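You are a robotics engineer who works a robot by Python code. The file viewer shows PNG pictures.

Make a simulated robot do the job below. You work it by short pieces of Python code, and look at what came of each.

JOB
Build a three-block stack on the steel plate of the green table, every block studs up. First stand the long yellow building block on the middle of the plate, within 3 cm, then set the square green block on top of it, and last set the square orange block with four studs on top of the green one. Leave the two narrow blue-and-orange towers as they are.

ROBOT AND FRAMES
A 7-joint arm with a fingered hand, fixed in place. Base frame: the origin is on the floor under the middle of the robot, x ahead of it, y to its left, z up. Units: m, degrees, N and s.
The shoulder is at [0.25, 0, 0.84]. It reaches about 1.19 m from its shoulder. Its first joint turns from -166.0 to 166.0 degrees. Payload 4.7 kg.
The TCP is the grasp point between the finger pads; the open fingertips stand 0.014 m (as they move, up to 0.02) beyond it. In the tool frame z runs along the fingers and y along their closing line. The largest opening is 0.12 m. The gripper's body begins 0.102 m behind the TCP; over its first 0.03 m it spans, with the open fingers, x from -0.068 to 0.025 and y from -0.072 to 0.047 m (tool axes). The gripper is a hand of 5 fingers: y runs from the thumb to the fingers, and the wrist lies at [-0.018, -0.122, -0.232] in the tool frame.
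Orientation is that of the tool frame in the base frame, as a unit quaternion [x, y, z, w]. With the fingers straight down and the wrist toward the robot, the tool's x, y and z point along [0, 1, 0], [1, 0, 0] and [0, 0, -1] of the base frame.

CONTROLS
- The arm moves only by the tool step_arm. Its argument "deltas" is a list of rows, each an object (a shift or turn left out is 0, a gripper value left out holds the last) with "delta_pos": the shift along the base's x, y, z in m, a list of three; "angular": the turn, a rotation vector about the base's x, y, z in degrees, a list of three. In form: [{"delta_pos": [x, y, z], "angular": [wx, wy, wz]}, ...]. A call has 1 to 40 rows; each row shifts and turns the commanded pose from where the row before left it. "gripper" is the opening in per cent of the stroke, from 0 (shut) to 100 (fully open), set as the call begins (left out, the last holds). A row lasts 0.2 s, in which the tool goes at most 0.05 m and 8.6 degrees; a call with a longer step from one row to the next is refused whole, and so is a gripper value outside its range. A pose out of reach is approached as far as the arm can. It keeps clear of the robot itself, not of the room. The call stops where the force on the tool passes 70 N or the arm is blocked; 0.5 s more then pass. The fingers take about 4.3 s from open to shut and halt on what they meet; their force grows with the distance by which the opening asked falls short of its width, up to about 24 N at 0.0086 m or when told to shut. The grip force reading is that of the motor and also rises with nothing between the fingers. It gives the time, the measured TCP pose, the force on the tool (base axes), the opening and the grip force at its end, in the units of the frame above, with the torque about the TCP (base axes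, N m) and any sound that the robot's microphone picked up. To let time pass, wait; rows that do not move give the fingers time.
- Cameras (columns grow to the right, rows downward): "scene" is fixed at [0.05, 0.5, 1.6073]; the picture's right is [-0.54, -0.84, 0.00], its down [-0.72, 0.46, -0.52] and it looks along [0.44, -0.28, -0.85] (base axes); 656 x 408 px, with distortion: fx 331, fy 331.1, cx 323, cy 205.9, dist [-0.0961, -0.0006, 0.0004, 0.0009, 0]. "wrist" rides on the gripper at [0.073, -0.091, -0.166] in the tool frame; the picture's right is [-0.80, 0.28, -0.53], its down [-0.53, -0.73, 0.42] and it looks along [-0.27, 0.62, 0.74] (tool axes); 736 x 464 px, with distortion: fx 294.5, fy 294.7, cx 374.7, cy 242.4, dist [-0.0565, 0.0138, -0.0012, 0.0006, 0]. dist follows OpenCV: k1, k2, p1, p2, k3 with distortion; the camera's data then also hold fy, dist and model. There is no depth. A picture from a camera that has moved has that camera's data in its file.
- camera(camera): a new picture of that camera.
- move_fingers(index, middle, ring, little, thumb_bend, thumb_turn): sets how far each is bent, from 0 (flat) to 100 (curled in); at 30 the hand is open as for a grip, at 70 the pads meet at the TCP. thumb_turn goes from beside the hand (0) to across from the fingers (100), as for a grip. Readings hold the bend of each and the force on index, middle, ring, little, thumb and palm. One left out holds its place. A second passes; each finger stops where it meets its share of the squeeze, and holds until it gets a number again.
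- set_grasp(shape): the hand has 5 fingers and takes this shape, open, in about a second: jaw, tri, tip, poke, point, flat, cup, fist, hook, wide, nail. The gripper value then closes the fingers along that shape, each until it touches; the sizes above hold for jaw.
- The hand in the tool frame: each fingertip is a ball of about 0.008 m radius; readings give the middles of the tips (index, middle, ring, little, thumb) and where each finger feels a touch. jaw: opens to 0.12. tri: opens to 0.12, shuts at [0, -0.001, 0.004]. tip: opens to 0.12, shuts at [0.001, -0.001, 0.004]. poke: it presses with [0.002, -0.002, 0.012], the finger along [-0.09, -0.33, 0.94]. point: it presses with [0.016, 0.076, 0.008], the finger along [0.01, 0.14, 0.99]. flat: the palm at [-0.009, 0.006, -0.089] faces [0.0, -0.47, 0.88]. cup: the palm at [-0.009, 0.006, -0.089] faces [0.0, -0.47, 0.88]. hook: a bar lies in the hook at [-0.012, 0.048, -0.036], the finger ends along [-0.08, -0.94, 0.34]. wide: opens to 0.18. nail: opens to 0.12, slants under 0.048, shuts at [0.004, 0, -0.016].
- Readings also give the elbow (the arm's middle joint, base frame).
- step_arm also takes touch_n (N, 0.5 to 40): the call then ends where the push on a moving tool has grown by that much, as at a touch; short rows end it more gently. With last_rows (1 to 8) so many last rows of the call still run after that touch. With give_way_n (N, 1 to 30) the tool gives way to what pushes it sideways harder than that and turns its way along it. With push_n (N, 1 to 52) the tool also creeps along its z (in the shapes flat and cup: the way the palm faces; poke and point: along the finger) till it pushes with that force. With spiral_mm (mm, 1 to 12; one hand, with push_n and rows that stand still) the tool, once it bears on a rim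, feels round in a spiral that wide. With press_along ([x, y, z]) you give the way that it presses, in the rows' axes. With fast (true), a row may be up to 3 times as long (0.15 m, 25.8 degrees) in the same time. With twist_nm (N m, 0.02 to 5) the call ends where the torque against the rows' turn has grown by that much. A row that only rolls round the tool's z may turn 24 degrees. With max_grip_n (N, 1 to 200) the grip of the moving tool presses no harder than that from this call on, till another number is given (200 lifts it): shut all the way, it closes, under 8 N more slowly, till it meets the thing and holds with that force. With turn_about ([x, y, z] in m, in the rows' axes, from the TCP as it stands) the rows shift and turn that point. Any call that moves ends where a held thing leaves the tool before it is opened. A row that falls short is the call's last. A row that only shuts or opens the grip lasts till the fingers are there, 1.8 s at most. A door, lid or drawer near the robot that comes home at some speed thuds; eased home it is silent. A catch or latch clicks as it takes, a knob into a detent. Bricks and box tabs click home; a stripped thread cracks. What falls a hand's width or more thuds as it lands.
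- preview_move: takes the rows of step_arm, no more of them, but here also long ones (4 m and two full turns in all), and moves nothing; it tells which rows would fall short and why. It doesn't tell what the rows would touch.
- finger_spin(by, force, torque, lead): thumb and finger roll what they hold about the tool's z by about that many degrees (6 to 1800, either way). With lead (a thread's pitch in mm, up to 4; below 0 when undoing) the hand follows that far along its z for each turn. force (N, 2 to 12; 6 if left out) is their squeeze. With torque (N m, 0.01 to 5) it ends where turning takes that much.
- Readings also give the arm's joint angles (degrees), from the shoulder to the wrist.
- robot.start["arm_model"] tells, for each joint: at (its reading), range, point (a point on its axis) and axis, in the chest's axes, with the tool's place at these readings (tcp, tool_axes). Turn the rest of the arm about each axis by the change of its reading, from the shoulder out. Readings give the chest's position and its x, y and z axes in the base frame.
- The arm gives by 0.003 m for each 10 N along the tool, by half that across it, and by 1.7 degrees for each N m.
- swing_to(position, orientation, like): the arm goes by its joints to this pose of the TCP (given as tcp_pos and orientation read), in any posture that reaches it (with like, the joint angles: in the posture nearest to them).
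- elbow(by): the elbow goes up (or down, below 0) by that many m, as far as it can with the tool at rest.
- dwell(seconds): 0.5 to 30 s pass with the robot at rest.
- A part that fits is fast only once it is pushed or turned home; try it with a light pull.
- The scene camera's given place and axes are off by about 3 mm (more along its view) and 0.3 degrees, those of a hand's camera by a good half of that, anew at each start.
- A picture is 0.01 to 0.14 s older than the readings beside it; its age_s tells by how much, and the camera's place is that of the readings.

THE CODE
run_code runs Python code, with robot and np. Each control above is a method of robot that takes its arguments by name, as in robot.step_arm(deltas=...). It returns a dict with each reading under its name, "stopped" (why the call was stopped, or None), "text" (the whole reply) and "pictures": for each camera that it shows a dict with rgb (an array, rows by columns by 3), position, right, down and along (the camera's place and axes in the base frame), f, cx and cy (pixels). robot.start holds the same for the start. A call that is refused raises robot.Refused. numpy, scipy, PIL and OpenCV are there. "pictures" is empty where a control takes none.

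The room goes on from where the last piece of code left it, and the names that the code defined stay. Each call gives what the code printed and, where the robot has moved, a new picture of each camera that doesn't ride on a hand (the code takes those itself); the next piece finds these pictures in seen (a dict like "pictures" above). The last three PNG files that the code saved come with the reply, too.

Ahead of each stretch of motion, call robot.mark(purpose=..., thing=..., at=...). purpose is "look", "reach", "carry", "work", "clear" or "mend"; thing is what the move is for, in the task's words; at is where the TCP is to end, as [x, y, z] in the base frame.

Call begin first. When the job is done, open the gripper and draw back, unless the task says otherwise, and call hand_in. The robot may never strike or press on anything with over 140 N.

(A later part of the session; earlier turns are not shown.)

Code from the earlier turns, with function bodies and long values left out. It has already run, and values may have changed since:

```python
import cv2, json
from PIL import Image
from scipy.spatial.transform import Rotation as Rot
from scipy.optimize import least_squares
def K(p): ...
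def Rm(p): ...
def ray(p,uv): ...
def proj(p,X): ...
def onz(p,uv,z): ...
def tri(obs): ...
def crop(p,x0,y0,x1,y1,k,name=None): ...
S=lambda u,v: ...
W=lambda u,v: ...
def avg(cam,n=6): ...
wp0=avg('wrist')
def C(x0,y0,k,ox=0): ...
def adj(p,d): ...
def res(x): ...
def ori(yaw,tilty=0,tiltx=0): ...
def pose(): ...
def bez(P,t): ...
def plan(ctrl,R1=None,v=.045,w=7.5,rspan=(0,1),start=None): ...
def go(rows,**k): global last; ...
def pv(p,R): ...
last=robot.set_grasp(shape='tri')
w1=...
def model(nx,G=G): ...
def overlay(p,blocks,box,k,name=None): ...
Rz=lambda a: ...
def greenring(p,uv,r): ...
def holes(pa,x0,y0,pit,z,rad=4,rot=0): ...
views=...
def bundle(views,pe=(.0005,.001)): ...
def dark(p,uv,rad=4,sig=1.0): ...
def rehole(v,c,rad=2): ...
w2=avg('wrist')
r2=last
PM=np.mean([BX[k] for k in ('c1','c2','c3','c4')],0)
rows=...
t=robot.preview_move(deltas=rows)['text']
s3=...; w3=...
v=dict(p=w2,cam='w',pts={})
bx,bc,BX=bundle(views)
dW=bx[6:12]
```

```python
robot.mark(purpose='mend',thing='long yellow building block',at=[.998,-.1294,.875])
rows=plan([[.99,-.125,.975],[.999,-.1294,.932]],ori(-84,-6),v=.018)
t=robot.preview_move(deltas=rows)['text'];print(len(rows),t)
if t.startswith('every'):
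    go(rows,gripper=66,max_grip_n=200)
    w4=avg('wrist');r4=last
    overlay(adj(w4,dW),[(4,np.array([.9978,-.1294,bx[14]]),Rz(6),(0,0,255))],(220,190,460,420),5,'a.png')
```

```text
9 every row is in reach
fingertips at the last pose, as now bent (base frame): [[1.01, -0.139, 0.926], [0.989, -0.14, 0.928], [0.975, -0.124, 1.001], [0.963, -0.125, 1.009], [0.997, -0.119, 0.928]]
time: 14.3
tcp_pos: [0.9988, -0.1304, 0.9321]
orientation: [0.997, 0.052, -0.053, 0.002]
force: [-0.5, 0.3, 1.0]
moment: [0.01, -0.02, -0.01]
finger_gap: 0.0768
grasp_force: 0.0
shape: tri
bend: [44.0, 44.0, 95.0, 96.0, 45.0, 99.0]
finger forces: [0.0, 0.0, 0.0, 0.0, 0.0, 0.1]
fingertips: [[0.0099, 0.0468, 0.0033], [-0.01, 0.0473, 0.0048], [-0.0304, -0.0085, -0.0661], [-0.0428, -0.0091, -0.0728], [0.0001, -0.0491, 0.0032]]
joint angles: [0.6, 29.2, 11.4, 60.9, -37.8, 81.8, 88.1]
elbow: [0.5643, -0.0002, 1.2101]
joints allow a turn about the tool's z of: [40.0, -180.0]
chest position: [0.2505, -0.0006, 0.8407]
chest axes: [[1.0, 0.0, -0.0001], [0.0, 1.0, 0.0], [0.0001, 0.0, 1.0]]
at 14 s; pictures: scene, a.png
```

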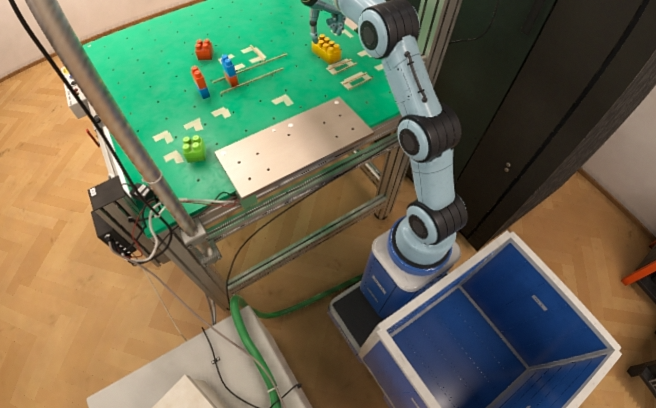

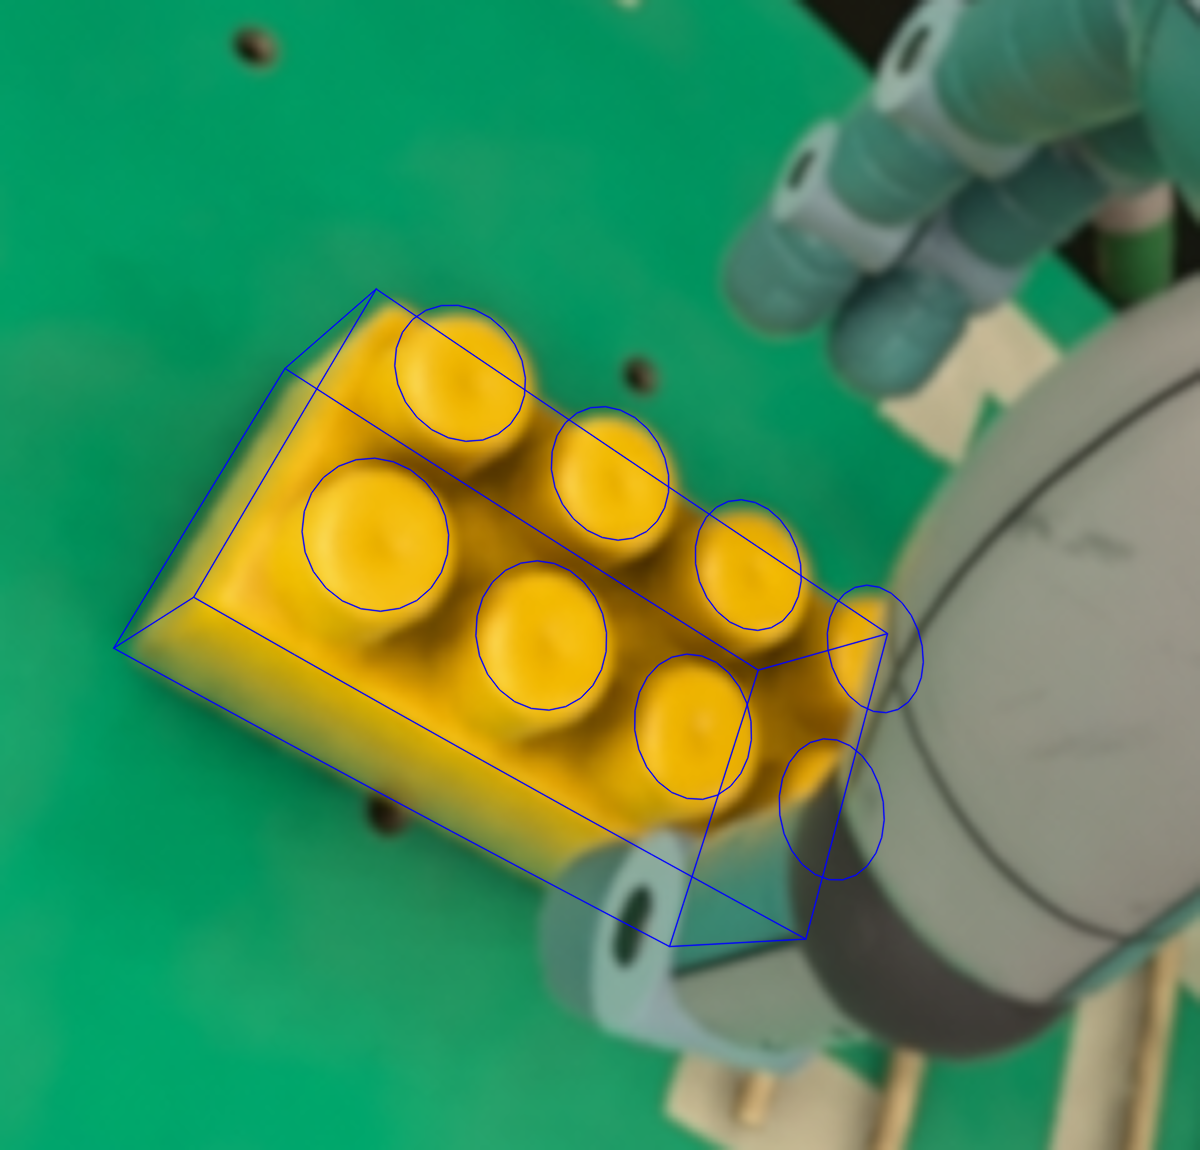

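```python
robot.mark(purpose='mend',thing='long yellow building block',at=[.9965,-.1294,.876])
go(plan([[.9965,-.1294,.876]],ori(-84,-6),v=.018))
if not last['stopped'] and max(last['finger forces'])<1:
    go([{}],gripper=0)
    w5=avg('wrist',3);r5=last
    go(plan([np.array(last['tcp_pos'])+[0,0,.016]],v=.008))
    w6=avg('wrist',3);r6=last
    Image.fromarray(np.hstack([crop(w5,250,200,430,400,4),crop(w6,250,200,430,400,4)])).save('a.png')
```

```text
time: 15.8
tcp_pos: [0.9976, -0.1294, 0.8763]
orientation: [0.997, 0.052, -0.052, 0.004]
force: [0.0, -0.1, 0.2]
moment: [-0.02, 0.03, 0.0]
finger_gap: 0.0768
grasp_force: 0.0
shape: tri
bend: [44.0, 44.0, 95.0, 96.0, 45.0, 99.0]
finger forces: [0.1, 0.1, 0.0, 0.0, 0.0, 0.0]
fingertips: [[0.0099, 0.0468, 0.0033], [-0.01, 0.0473, 0.0048], [-0.0304, -0.0085, -0.0661], [-0.0428, -0.0091, -0.0728], [0.0001, -0.0491, 0.0032]]
joint angles: [0.5, 28.7, 14.8, 64.5, -38.7, 76.6, 92.4]
elbow: [0.5691, -0.0069, 1.2026]
joints allow a turn about the tool's z of: [50.0, -190.0]
chest position: [0.2505, -0.0006, 0.8407]
chest axes: [[1.0, 0.0, -0.0001], [0.0, 1.0, 0.0], [0.0001, 0.0, 1.0]]
time: 17.9
tcp_pos: [0.9977, -0.1295, 0.8762]
orientation: [0.997, 0.053, -0.05, 0.004]
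force: [1.1, 0.7, 0.4]
mean force: [0.05, 0.12, -0.04]
moment: [-0.03, -0.01, -0.01]
finger_gap: 0.048
grasp_force: 24.1
shape: tri
bend: [54.0, 54.0, 100.0, 100.0, 55.0, 100.0]
finger forces: [11.8, 10.5, 0.0, 0.0, 22.4, 0.0]
fingertips: [[0.0099, 0.0318, 0.0045], [-0.0114, 0.0313, 0.0047], [-0.0299, -0.008, -0.0742], [-0.0428, -0.0066, -0.0806], [0.0003, -0.0348, 0.0032]]
touch: [[0.0101, 0.0281, 0.004], [-0.0112, 0.0265, 0.0038], -, -, [0.0006, -0.0283, 0.0038]]
joint angles: [0.5, 28.6, 14.8, 64.5, -38.8, 76.5, 92.5]
elbow: [0.5648, -0.003, 1.2038]
joints allow a turn about the tool's z of: [50.0, -190.0]
chest position: [0.2505, -0.0006, 0.8407]
chest axes: [[1.0, 0.0, -0.0001], [0.0, 1.0, 0.0], [0.0001, 0.0, 1.0]]
time: 19.2
tcp_pos: [0.997, -0.1282, 0.8919]
orientation: [0.997, 0.052, -0.051, 0.004]
force: [-0.8, -0.6, -0.7]
moment: [-0.02, 0.03, 0.02]
finger_gap: 0.0479
grasp_force: 24.2
shape: tri
bend: [54.0, 54.0, 100.0, 100.0, 55.0, 100.0]
finger forces: [11.8, 10.8, 0.0, 0.0, 22.5, 0.1]
fingertips: [[0.0099, 0.0318, 0.0045], [-0.0114, 0.0313, 0.0047], [-0.0303, -0.006, -0.0779], [-0.0434, -0.0059, -0.0842], [0.0003, -0.0348, 0.0032]]
touch: [[0.0102, 0.0269, 0.0047], [-0.011, 0.027, 0.004], -, -, [-0.0003, -0.029, 0.004]]
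joint angles: [0.4, 28.6, 14.0, 63.7, -38.6, 77.9, 91.4]
elbow: [0.5648, -0.0023, 1.2039]
joints allow a turn about the tool's z of: [50.0, -190.0]
chest position: [0.2505, -0.0006, 0.8407]
chest axes: [[1.0, 0.0, -0.0002], [0.0, 1.0, 0.0], [0.0002, 0.0, 1.0]]
at 19 s; pictures: scene, a.png
```

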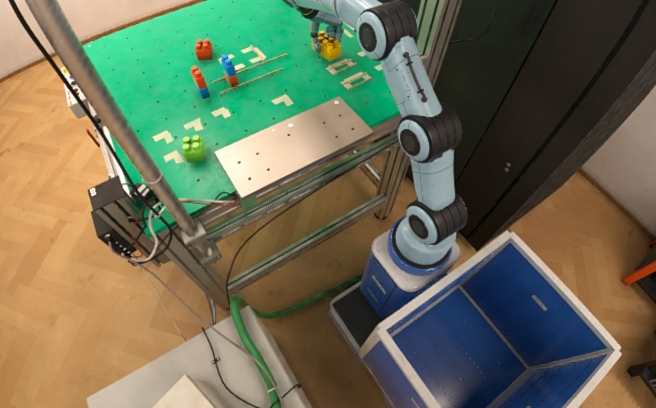

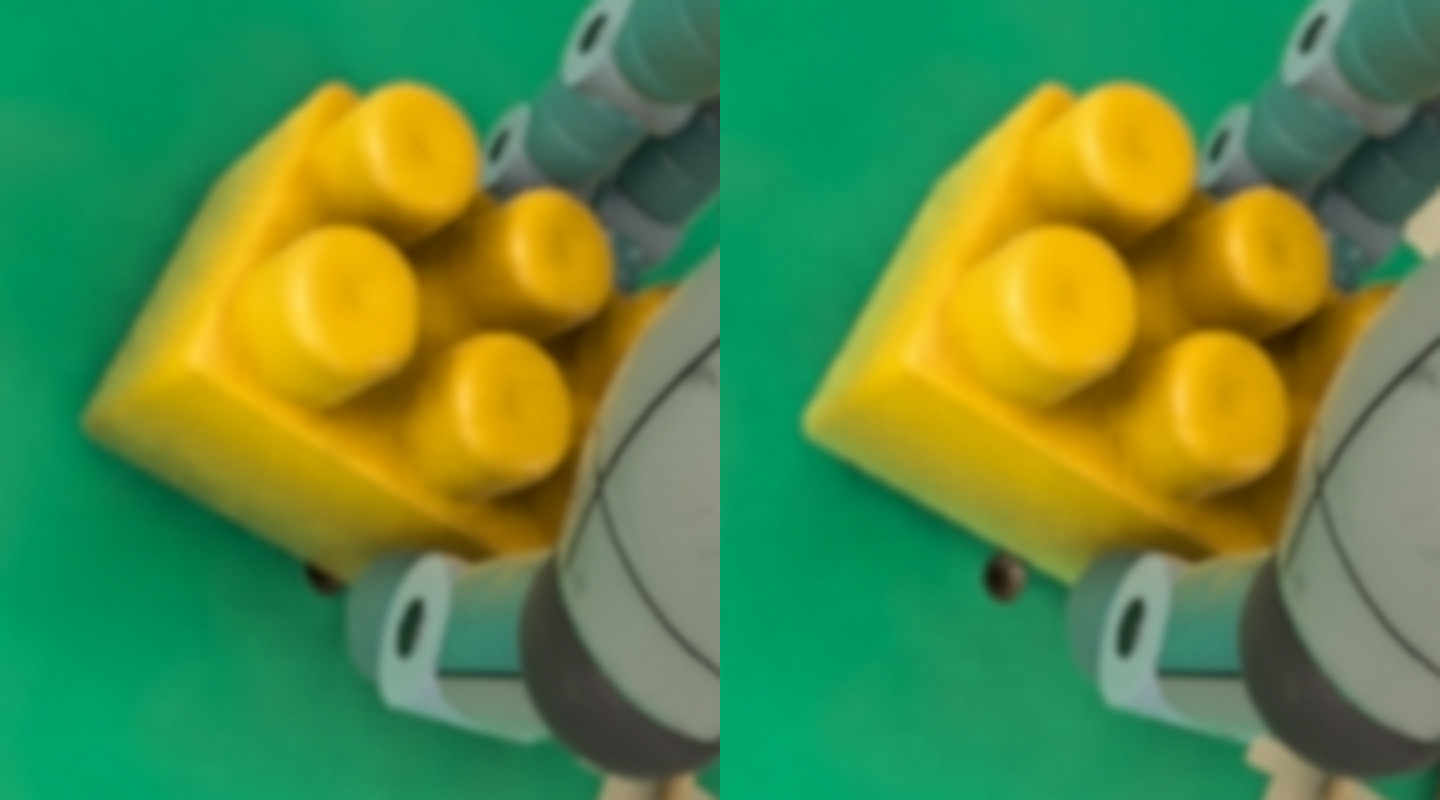

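```python
PM=np.mean([BX[k] for k in ('c1','c2','c3','c4')],0);print(PM)
robot.mark(purpose='carry',thing='long yellow building block',at=[float(PM[0]),float(PM[1]),.8885])
rows=plan([[.99,-.125,.97],[.72,.14,.97],[PM[0]+.001,PM[1],.95],[PM[0]+.001,PM[1],.899]],ori(0,-6),rspan=(.12,.88),v=.03)
t=robot.preview_move(deltas=rows)['text'];print(len(rows),t)
if t.startswith('every'):
    go(rows)
    w7=avg('wrist',3);r7=last
    crop(w7,0,0,736,464,2,'a.png')
    Image.fromarray(np.hstack([crop(w5,250,200,430,400,4),crop(w7,250,200,430,400,4)])).save('b.png')
```

```text
[0.6666 0.1947 0.8611]
23 every row is in reach
fingertips at the last pose, as now bent (base frame): [[0.699, 0.204, 0.893], [0.699, 0.183, 0.896], [0.662, 0.173, 0.98], [0.66, 0.159, 0.987], [0.632, 0.194, 0.896]]
time: 24.3
tcp_pos: [0.6663, 0.194, 0.9004]
orientation: [0.705, 0.707, -0.04, 0.037]
force: [0.0, 0.3, 0.0]
moment: [0.01, -0.01, 0.0]
finger_gap: 0.0473
grasp_force: 23.9
shape: tri
bend: [54.0, 54.0, 100.0, 100.0, 55.0, 100.0]
finger forces: [11.5, 10.7, 0.0, 0.0, 22.1, 0.1]
fingertips: [[0.0099, 0.0318, 0.0045], [-0.0094, 0.0333, 0.0036], [-0.0303, -0.006, -0.0779], [-0.0434, -0.0059, -0.0842], [0.0003, -0.0348, 0.0032]]
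touch: [[0.0105, 0.0269, 0.0057], [-0.0119, 0.0271, 0.0041], -, -, [-0.0001, -0.029, 0.0032]]
joint angles: [-34.3, -22.9, 25.5, 116.5, -40.4, 38.9, 59.1]
elbow: [0.217, -0.0219, 1.3026]
joints allow a turn about the tool's z of: [130.0, -20.0]
chest position: [0.2505, -0.0006, 0.8407]
chest axes: [[1.0, 0.0, -0.0001], [0.0, 1.0, 0.0], [0.0001, 0.0, 1.0]]
at 24 s; pictures: scene, a.png, b.png
```

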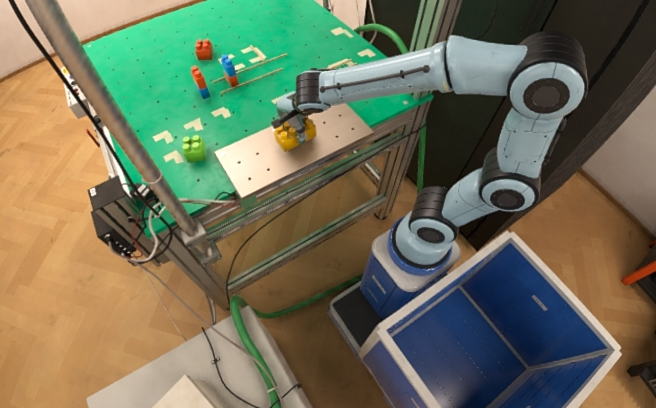

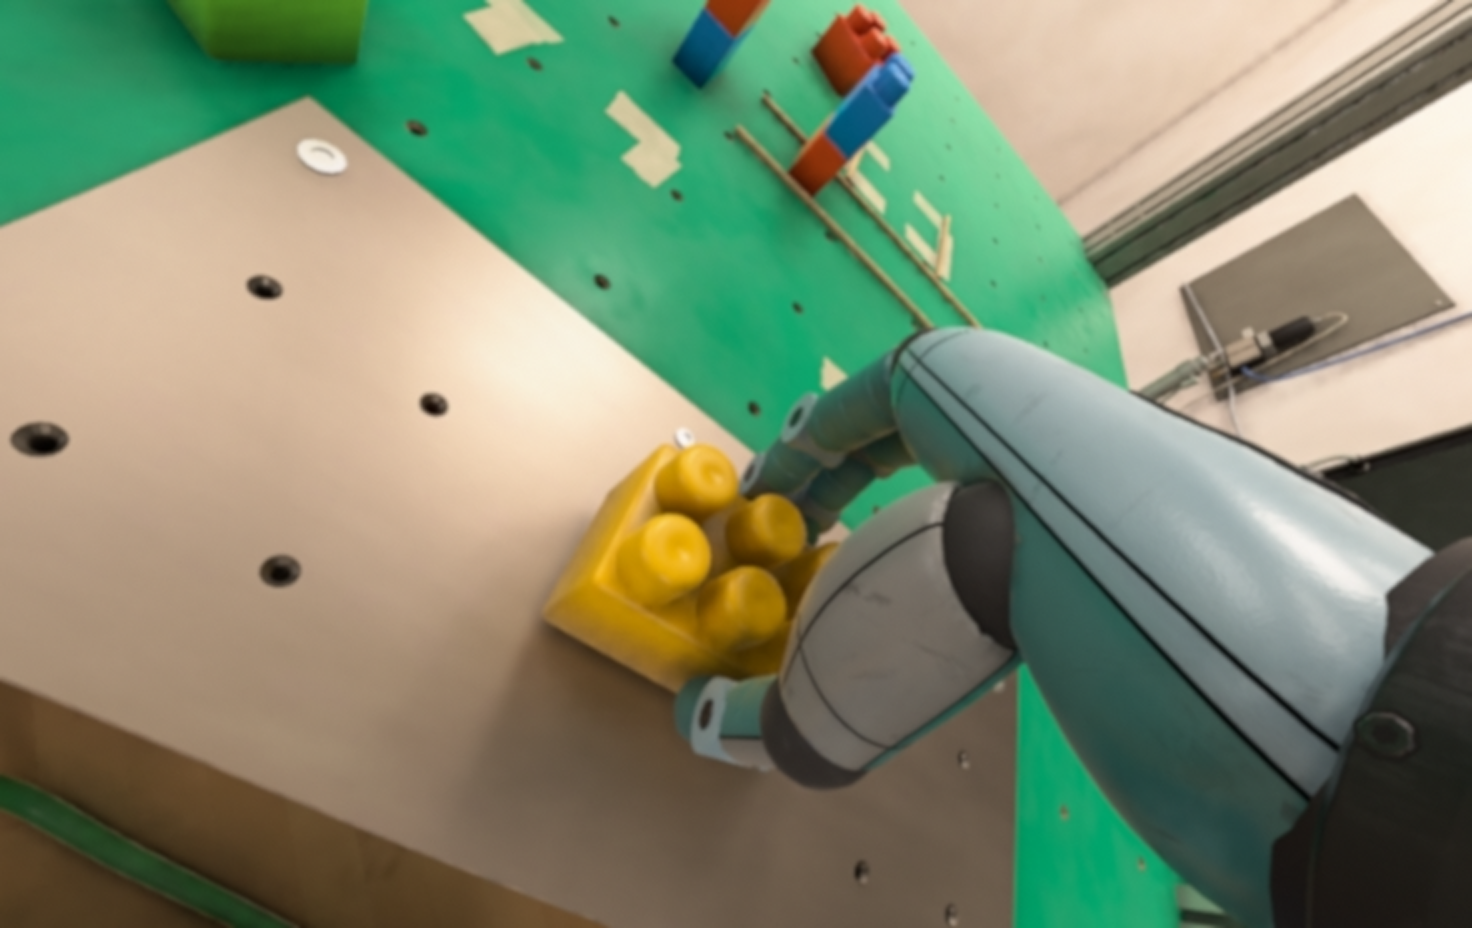

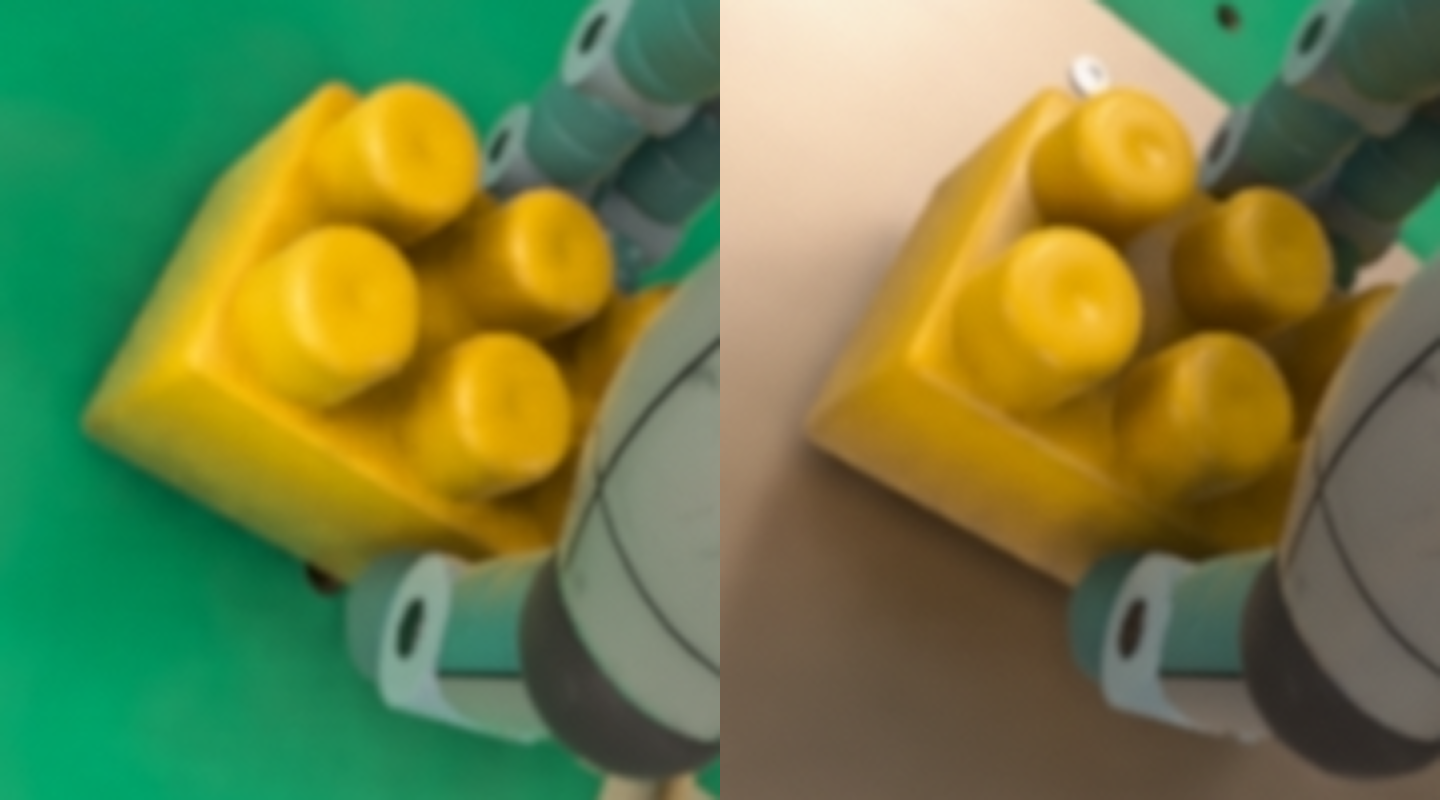

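```python
go([{'delta_pos':[0,0,-.004]}]*2+[{'delta_pos':[0,0,-.0015]}]*5,touch_n=3)
w8=avg('wrist',3);r8=last
v=dict(p=w7,cam='w',pts={});rehole(v,adj(w7,dW),4)
v['pts']={'h1':W(264.5,287),'h2':W(433,404),'h3':W(39.5,439),'h4':W(280,570.5),'c1':W(310,96)};views.append(v)
v=dict(p=w4,cam='w',pts={});rehole(v,adj(w4,dW),5);views.append(v)
bx,bc,BX=bundle(views);dS=bx[:6];dW=bx[6:12]
def blk(c):
    A,B_,C_,D=[BX[c+k] for k in 'ABCD'];d=(B_-A+D-C_)[:2];e=(A-C_+B_-D)[:2];d=d+[e[1],-e[0]]
    return (A+B_+C_+D)/4,np.degrees(np.arctan2(d[1],d[0]))
print(blk('g'),blk('o'))
Image.fromarray(np.hstack([crop(w7,250,200,430,400,4),crop(w8,250,200,430,400,4)])).save('b.png')
```

```text
time: 26.3
tcp_pos: [0.6665, 0.1936, 0.8883]
orientation: [0.704, 0.708, -0.039, 0.036]
force: [0.4, 0.0, 0.7]
moment: [0.05, -0.03, 0.03]
finger_gap: 0.0474
grasp_force: 23.9
shape: tri
bend: [54.0, 54.0, 100.0, 100.0, 55.0, 100.0]
finger forces: [11.8, 10.7, 0.1, 0.0, 22.5, 0.0]
fingertips: [[0.0099, 0.0318, 0.0045], [-0.0094, 0.0333, 0.0036], [-0.0303, -0.006, -0.0779], [-0.0434, -0.0059, -0.0842], [0.0003, -0.0348, 0.0032]]
touch: [[0.0095, 0.0273, 0.0054], [-0.0106, 0.0273, 0.0031], -, -, [0.0, -0.0289, 0.0026]]
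joint angles: [-34.2, -22.9, 26.7, 116.9, -41.7, 37.6, 60.8]
elbow: [0.2201, -0.0232, 1.305]
joints allow a turn about the tool's z of: [130.0, -20.0]
chest position: [0.2505, -0.0006, 0.8407]
chest axes: [[1.0, 0.0, -0.0001], [0.0, 1.0, 0.0], [0.0001, 0.0, 1.0]]
stopped in row 7: the force on the tool changed by as much as was asked; the commanded pose now lies on the row's line, as far along as the tool got
s 82 median 0.1370354060110462 max 1.0295479725045595
w 67 median 0.16331190980508228 max 0.3629228255213093
w 12 median 0.07141355664489195 max 0.5870258414660725
w 17 median 0.14322985029420818 max 0.4051354592661198
w 3 median 0.1622755066950491 max 0.2296260834098689
w 31 median 0.21591227977499594 max 1.6304582684609414
w 7 median 0.2920361985633613 max 0.7202015373912332
153.44273386188434 dS [ 0.0015 -0.0015 -0.0001 -0.0042  0.0064 -0.0007] dW [ 0.      0.0015 -0.0021 -0.0011 -0.0038  0.0034] grid [ 0.8003  0.1995  0.8488  0.0997 -0.001   0.8612]
[[-0.     -0.     -0.     -0.      0.     -0.    ]
 [ 0.0001 -0.0002 -0.0008  0.0007 -0.0003  0.0013]
 [-0.      0.0008 -0.0018 -0.0012 -0.0013 -0.0021]
 [ 0.      0.0008 -0.      0.0006 -0.0007 -0.0003]
 [-0.0002 -0.0003  0.0004 -0.0007  0.0008  0.001 ]
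 [ 0.0005 -0.0002  0.0002  0.0007  0.0013  0.0006]
 [-0.0003 -0.0004  0.0016 -0.0006 -0.0007  0.    ]]
(array([0.7935, 0.4673, 0.906 ]), np.float64(-22.907280887837363)) (array([1.2505, 0.2585, 0.9061]), np.float64(-26.486491320918123))
at 26 s; pictures: scene, b.png
```

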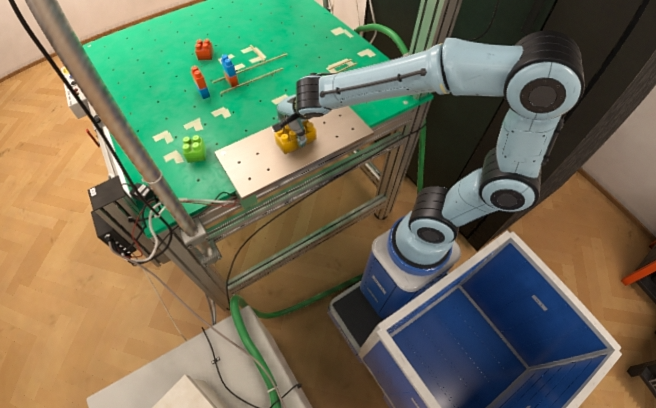

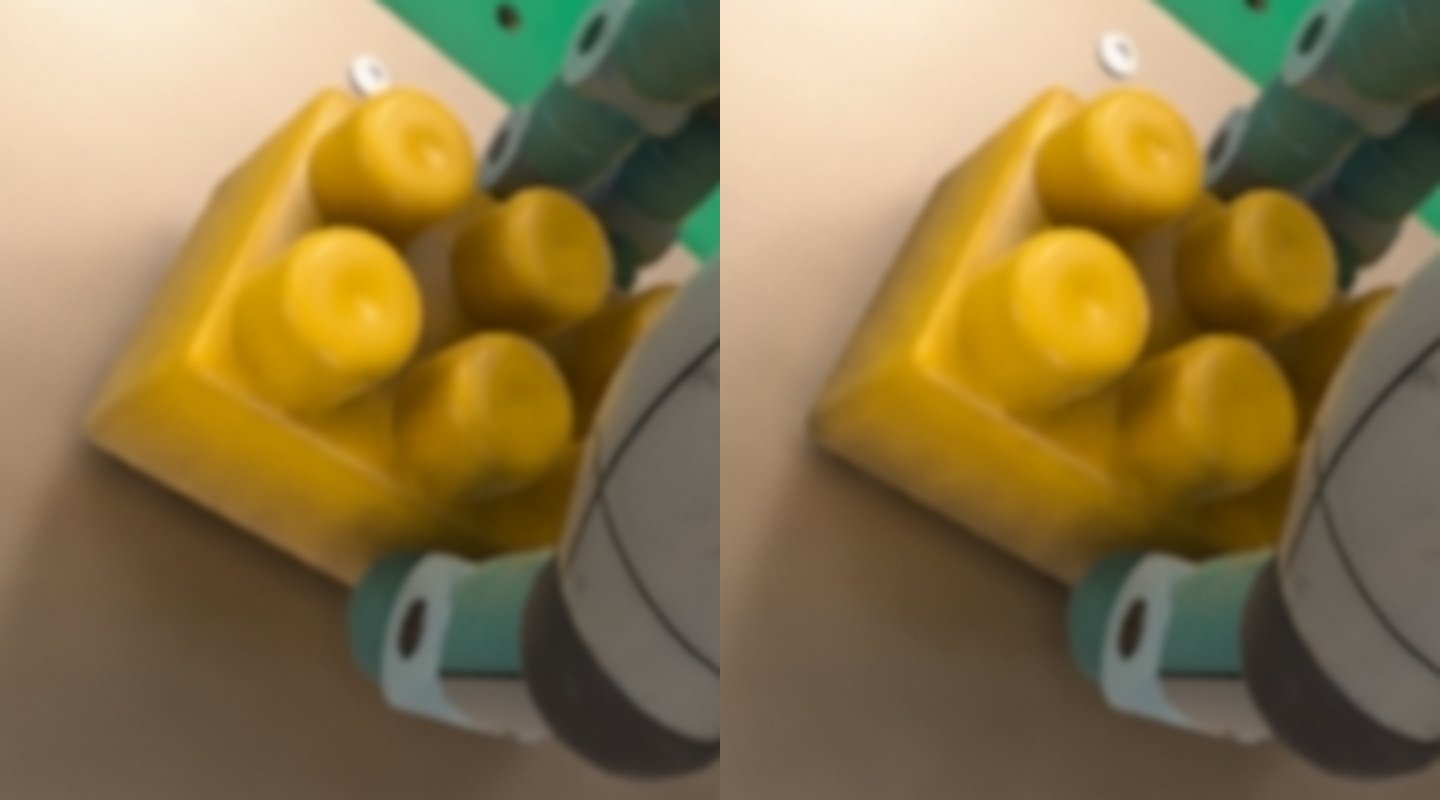

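```python
robot.mark(purpose='clear',thing='long yellow building block',at=[.6665,.194,.95])
go([{}],gripper=66)
w9=avg('wrist',4);r9=last
robot.mark(purpose='reach',thing='square green block',at=[.7935,.4673,.876])
p,_=pose()
rows=plan([p+[0,0,.07],p+[0,0,.13],[.78,.44,1.0],[.7935,.4673,.98],[.7935,.4673,.932]],ori(67,0),rspan=(.28,.92),v=.036)
t=robot.preview_move(deltas=rows)['text'];print(len(rows),t)
print(p+np.cumsum([r['delta_pos'] for r in rows],0)[:7])
if t.startswith('every') and last['finger_gap']>.07:
    go(rows)
    w10=avg('wrist');r10=last
    overlay(adj(w10,dW),[(2,np.array([.7935,.4673,bx[14]]),Rz(67.1),(0,0,255))],(260,240,420,400),7,'a.png')
    overlay(adj(w9,dW),[(4,np.array([.6655,.1936,bx[17]]),Rz(90),(0,0,255))],(250,200,430,380),6,'b.png')
```

```text
time: 28.3
tcp_pos: [0.6665, 0.1935, 0.8879]
orientation: [0.705, 0.707, -0.04, 0.036]
force: [-0.2, 0.3, 0.3]
mean force: [0.1, 0.05, 0.34]
moment: [0.0, 0.01, 0.01]
finger_gap: 0.0774
grasp_force: 0.1
shape: tri
bend: [44.0, 44.0, 95.0, 96.0, 45.0, 99.0]
finger forces: [0.1, 0.0, 0.0, 0.1, 0.0, 0.0]
fingertips: [[0.0094, 0.048, 0.0055], [-0.0096, 0.048, 0.0051], [-0.0292, -0.0078, -0.0656], [-0.0431, -0.0101, -0.0735], [-0.0002, -0.0482, 0.0027]]
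joint angles: [-34.2, -22.9, 26.7, 116.9, -41.7, 37.7, 60.7]
elbow: [0.2186, -0.0202, 1.3056]
joints allow a turn about the tool's z of: [130.0, -20.0]
chest position: [0.2505, -0.0006, 0.8407]
chest axes: [[1.0, 0.0, -0.0001], [0.0, 1.0, 0.0], [0.0001, 0.0, 1.0]]
19 every row is in reach
fingertips at the last pose, as now bent (base frame): [[0.804, 0.516, 0.927], [0.822, 0.508, 0.927], [0.817, 0.449, 0.998], [0.829, 0.441, 1.006], [0.775, 0.423, 0.929]]
[[0.6665 0.1935 0.8908]
 [0.6665 0.1936 0.8994]
 [0.6669 0.1945 0.9136]
 [0.669  0.1989 0.933 ]
 [0.6749 0.2118 0.9541]
 [0.6843 0.232  0.9695]
 [0.6949 0.2551 0.9792]]
time: 32.5
tcp_pos: [0.7943, 0.4679, 0.9324]
orientation: [0.201, 0.98, 0.003, 0.0]
force: [0.7, -0.3, 0.6]
moment: [-0.01, 0.0, -0.01]
finger_gap: 0.0774
grasp_force: 0.0
shape: tri
bend: [44.0, 44.0, 95.0, 96.0, 45.0, 99.0]
finger forces: [0.0, 0.1, 0.0, 0.1, 0.0, 0.0]
fingertips: [[0.0094, 0.048, 0.0055], [-0.0096, 0.048, 0.0051], [-0.0292, -0.0078, -0.0656], [-0.0431, -0.0101, -0.0735], [-0.0002, -0.0482, 0.0027]]
joint angles: [-34.2, 10.4, 18.1, 81.7, 30.1, 41.0, -50.6]
elbow: [0.4133, 0.109, 1.2726]
joints allow a turn about the tool's z of: [160.0, -110.0]
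chest position: [0.2505, -0.0005, 0.8407]
chest axes: [[1.0, 0.0, -0.0001], [0.0, 1.0, -0.0001], [0.0001, 0.0001, 1.0]]
at 33 s; pictures: scene, a.png, b.png
```

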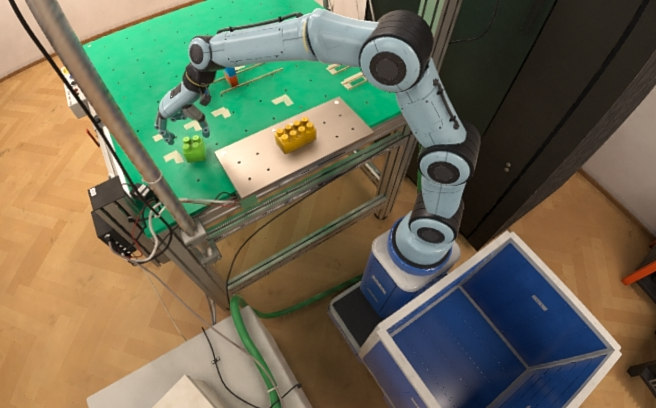

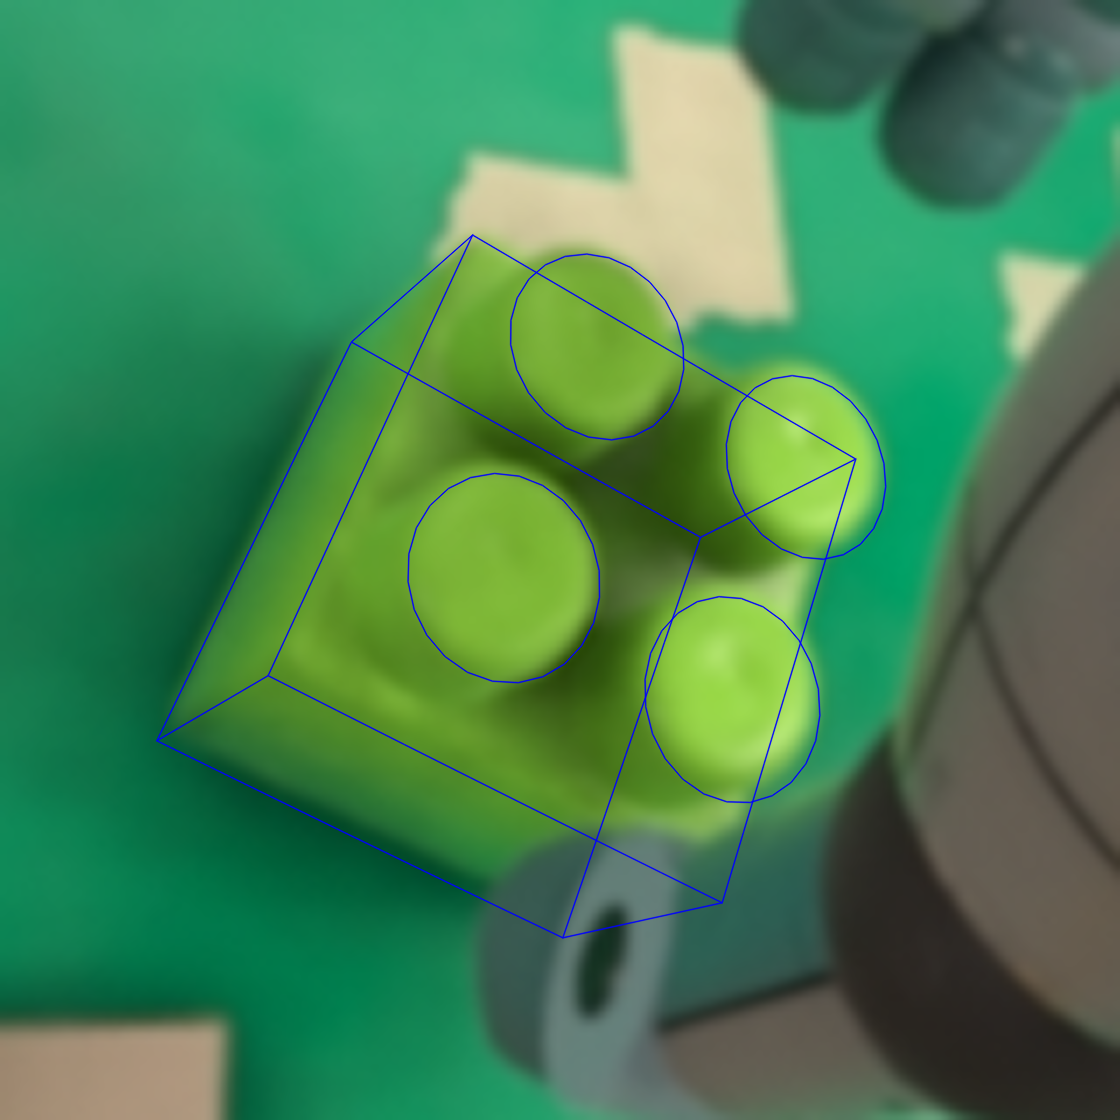

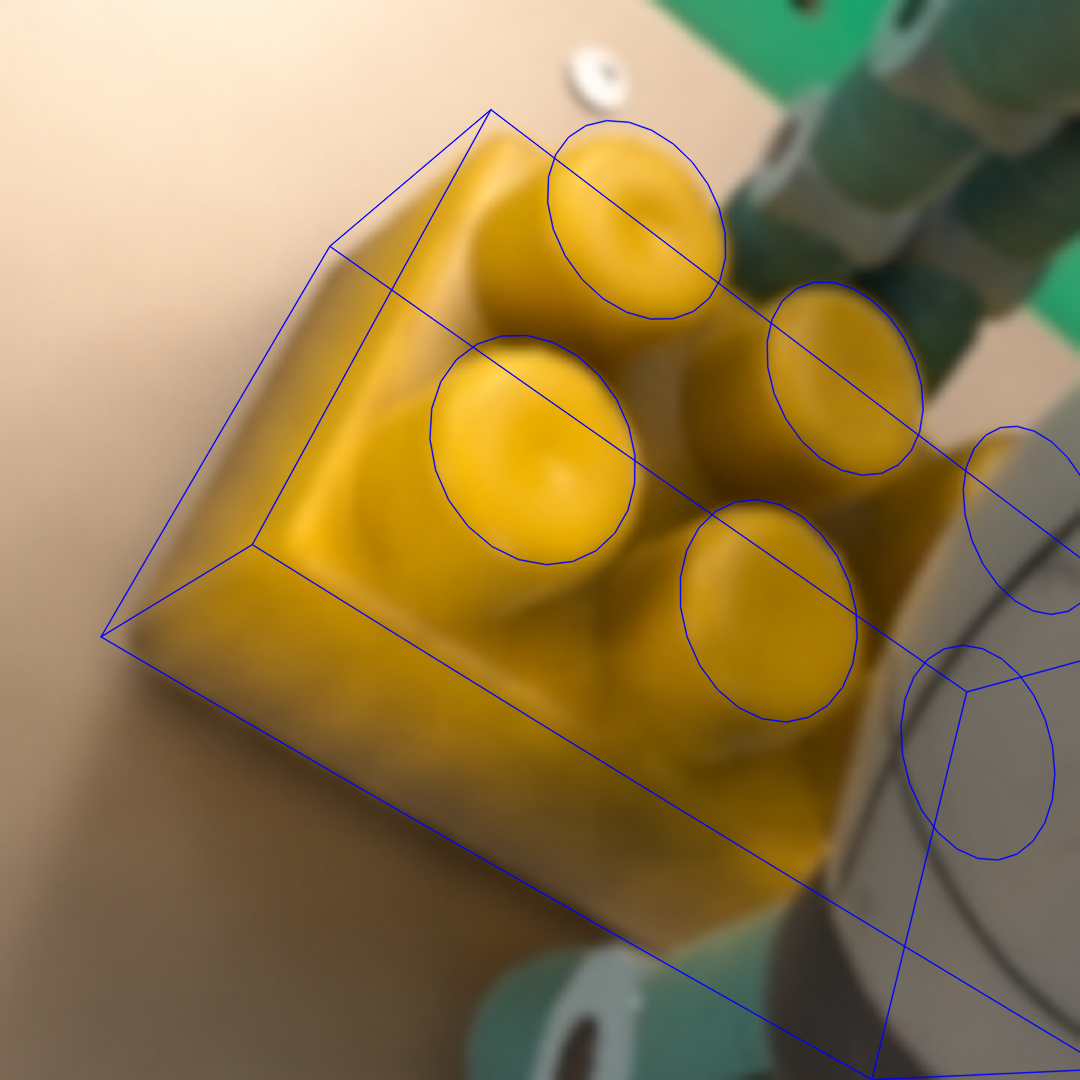

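```python
from scipy.spatial import ConvexHull
from scipy.ndimage import map_coordinates
from matplotlib.path import Path as MP
```

```text
Traceback (most recent call last):
  File "code20", line 4, in <module>
    from matplotlib.path import Path as MP
ModuleNotFoundError: No module named 'matplotlib'
at 33 s; pictures: none, as the robot has not moved
```

```python
from scipy.spatial import ConvexHull
from scipy.ndimage import map_coordinates
GK=['p','w','hb','hs','r']
def parts(nx,g):
    p,w,hb,hs,r=g;a=w+(nx-2)*p/2;rc=.002;P=[]
    for sx,sy,t0 in [(1,1,0),(-1,1,90),(-1,-1,180),(1,-1,270)]:
        for t in np.radians(t0+np.array([0,30,60,90])):
            for z,rr in((0,rc),(hb-.001,rc),(hb-.0003,rc-.0003),(hb,rc-.001)):P.append([sx*(a-rc)+rr*np.cos(t),sy*(w-rc)+rr*np.sin(t),z])
    out=[np.array(P)];th=np.linspace(0,2*np.pi,36,endpoint=False);f=.002
    for i in range(nx):
        for j in range(2):
            out.append(np.vstack([np.c_[(i-(nx-1)/2)*p+rr*np.cos(th),(j-.5)*p+rr*np.sin(th),th*0+z] for z,rr in((hb,r),(hs-f,r),(hs-f*.3,r-f*.3),(hs,r-f))]))
    return out
def edges(cam,nx,c,R,g,masks=(),rng=3,thr=4):
    ps=parts(nx,g);uv=[proj(cam,R.apply(P)+c) for P in ps];hs=[ConvexHull(u).vertices for u in uv]
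    polys=[u[h].astype(np.float32) for u,h in zip(uv,hs)];dep=[np.linalg.norm(R.apply(P.mean(0))+c-cam['position']) for P in ps];dep[0]=9
    off=np.cumsum([0]+[len(P) for P in ps]);im=cam['rgb'].astype(float);E=[];ts=np.arange(-rng-.5,rng+.51,.25)
    for k,(u,h) in enumerate(zip(uv,hs)):
        acc=0
        for a,b in zip(h,np.roll(h,-1)):
            d=u[b]-u[a];L=np.linalg.norm(d);n=np.array([d[1],-d[0]])/L
            while acc<L:
                t=acc/L;acc+=2;q=u[a]+t*d
                if k>0 and (ps[k][a,2]*(1-t)+ps[k][b,2]*t)<g[2]+.004:continue
                if any(cv2.pointPolygonTest(polys[m],(float(q[0]),float(q[1])),True)>-2.5 for m in range(len(ps)) if m!=k and dep[m]<dep[k]):continue
                if any(cv2.pointPolygonTest(np.array(m,np.float32),(float(q[0]),float(q[1])),True)>-3 for m in masks):continue
                if not(5<q[0]<im.shape[1]-5 and 5<q[1]<im.shape[0]-5):continue
                S_=q+ts[:,None]*n;x0,y0=int(q[0])-10,int(q[1])-10;x0=max(x0,0);y0=max(y0,0)
                pr=np.array([map_coordinates(im[y0:y0+22,x0:x0+22,ch],[S_[:,1]-y0,S_[:,0]-x0],order=3,mode='nearest') for ch in range(3)])
                gr=np.linalg.norm(pr[:,4:]-pr[:,:-4],axis=0);i=gr.argmax()
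                if gr[i]<thr or i in(0,len(gr)-1):continue
                s=ts[i+2]+.25*.5*(gr[i-1]-gr[i+1])/(gr[i-1]-2*gr[i]+gr[i+1])
                E.append([off[k]+a,off[k]+b,t,*n,*(q+s*n),min(1,gr[i]/15)])
            acc-=L
    return np.array(E)
def eres(cam,nx,c,R,g,E):
    P=np.vstack(parts(nx,g));X=P[E[:,0].astype(int)]*(1-E[:,2:3])+P[E[:,1].astype(int)]*E[:,2:3]
    return ((proj(cam,R.apply(X)+c)-E[:,5:7])*E[:,3:5]).sum(1)*E[:,7]
def fit(items,g,freeg=False,sz=.0007,st=.003,its=(4,3,2,2)):
    # items: cam,nx,c,R,masks
    x=np.zeros(6*len(items)+5);g=np.array(g)
    def get(x,i):it=items[i];return it[0],it[1],np.array(it[2])+x[6*i:6*i+3],Rot.from_rotvec(x[6*i+3:6*i+6])*it[3],g+x[-5:]
    for rng in its:
        Es=[edges(*get(x,i),items[i][4],rng) for i in range(len(items))]
        def f(x):
            r=[eres(*get(x,i),Es[i])/.8 for i in range(len(items))]
            X=x[:-5].reshape(-1,6);return np.concatenate([2*np.sign(a)*np.sqrt(np.log1p((a/.6)**2))*.3 for a in r]+[X[:,2]/sz,X[:,3:5].ravel()/st,x[-5:]/(.002 if freeg else 1e-6)])
        x=least_squares(f,x,x_scale=.001).x
    out=[]
    for i in range(len(items)):
        _,_,c,R,gg=get(x,i);r=eres(*get(x,i),Es[i]);print(c,R.as_euler('xyz',degrees=True).round(2),len(r),'med',np.median(np.abs(r)).round(2));out.append((c,R,Es[i]))
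    return out,gg
def show(cam,bl,g,box,k,name=None):
    im=crop(cam,*box,k).copy();f=lambda uv:np.round(((uv-box[:2]+.5)*k-.5)*16).astype(np.int32)
    for nx,c,R,E in bl:
        for P in parts(nx,g):
            u=proj(cam,R.apply(P)+c);cv2.polylines(im,[f(u[ConvexHull(u).vertices])],True,(0,0,255),1,cv2.LINE_AA,4)
        if E is not None:
            for q in f(E[:,5:7]):cv2.circle(im,tuple(int(a) for a in q),32,(255,0,0),-1,cv2.LINE_AA,4)
    if name:Image.fromarray(im).save(name)
    return im
thumbO=[(470,240),(432,256),(412,283),(397,318),(388,350),(358,358),(345,356),(332,365),(326,385),(335,410),(470,420)]
thumbC=[(470,240),(432,256),(412,283),(396,312),(387,337),(362,339),(350,336),(340,345),(336,360),(345,385),(470,420)]
thumb1=[(470,240),(432,256),(405,290),(391,318),(385,342),(376,353),(355,365),(346,362),(325,380),(320,410),(470,420)]
g0=[.028,.0277,.040,.0575,.0108]
o,gY=fit([(adj(w1,dW),4,[1.1013,-.1997,bx[14]],Rz(0),[thumb1]),(adj(w4,dW),4,[.9965,-.1294,bx[14]],Rz(6),[thumbO]),(adj(w5,dW),4,[.9965,-.1284,bx[14]],Rz(6),[thumbC]),
 (adj(w3,dW),4,[.9975,-.1294,bx[14]],Rz(6),[[(400,205),(380,225),(372,245),(360,255),(347,280),(350,293),(372,296),(370,306),(345,310),(345,340),(450,340),(450,200)]]),
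 (adj(w9,dW),4,[.6655,.1936,bx[17]],Rz(90),[thumbO])],g0,True);print(gY)
Yc,YR,_=o[-1]
show(adj(w9,dW),[(4,*o[-1])],gY,(250,200,430,380),6,'b.png')
o,gG=fit([(adj(w10,dW),2,[.7935,.4673,bx[14]],Rz(67),[thumbO]),(adj(wp0,dW),2,[.7935,.4673,bx[14]],Rz(67),[])],gY,True);print(gG)
o,_=fit([(adj(w10,dW),2,[.7935,.4673,bx[14]],Rz(67),[thumbO]),(adj(wp0,dW),2,[.7935,.4673,bx[14]],Rz(67),[])],gY)
show(adj(w10,dW),[(2,*o[0])],gY,(260,240,420,400),7,'a.png');
```

```text
[ 1.101  -0.2008  0.8483] [-0.15 -0.06  0.45] 217 med 0.15
[ 0.9961 -0.1284  0.8495] [-0.02 -0.08  5.76] 286 med 0.12
[ 0.9946 -0.1274  0.849 ] [0.06 0.18 6.12] 259 med 0.16
[ 0.9968 -0.1297  0.849 ] [-0.    0.    5.71] 146 med 0.13
[0.6658 0.1922 0.8608] [ 0.08  0.05 90.71] 259 med 0.15
[0.0281 0.0277 0.0418 0.0577 0.011 ]
[0.7928 0.4687 0.8491] [ 0.09 -0.   68.26] 184 med 0.17
[0.7923 0.4656 0.8487] [ 0.04 -0.03 67.95] 126 med 0.15
[0.0277 0.0272 0.0423 0.0579 0.0108]
[0.7937 0.4691 0.8478] [ 0.05 -0.02 68.12] 185 med 0.16
[0.7929 0.466  0.8484] [ 0.01 -0.01 67.53] 125 med 0.19
at 33 s; pictures: b.png, a.png
```

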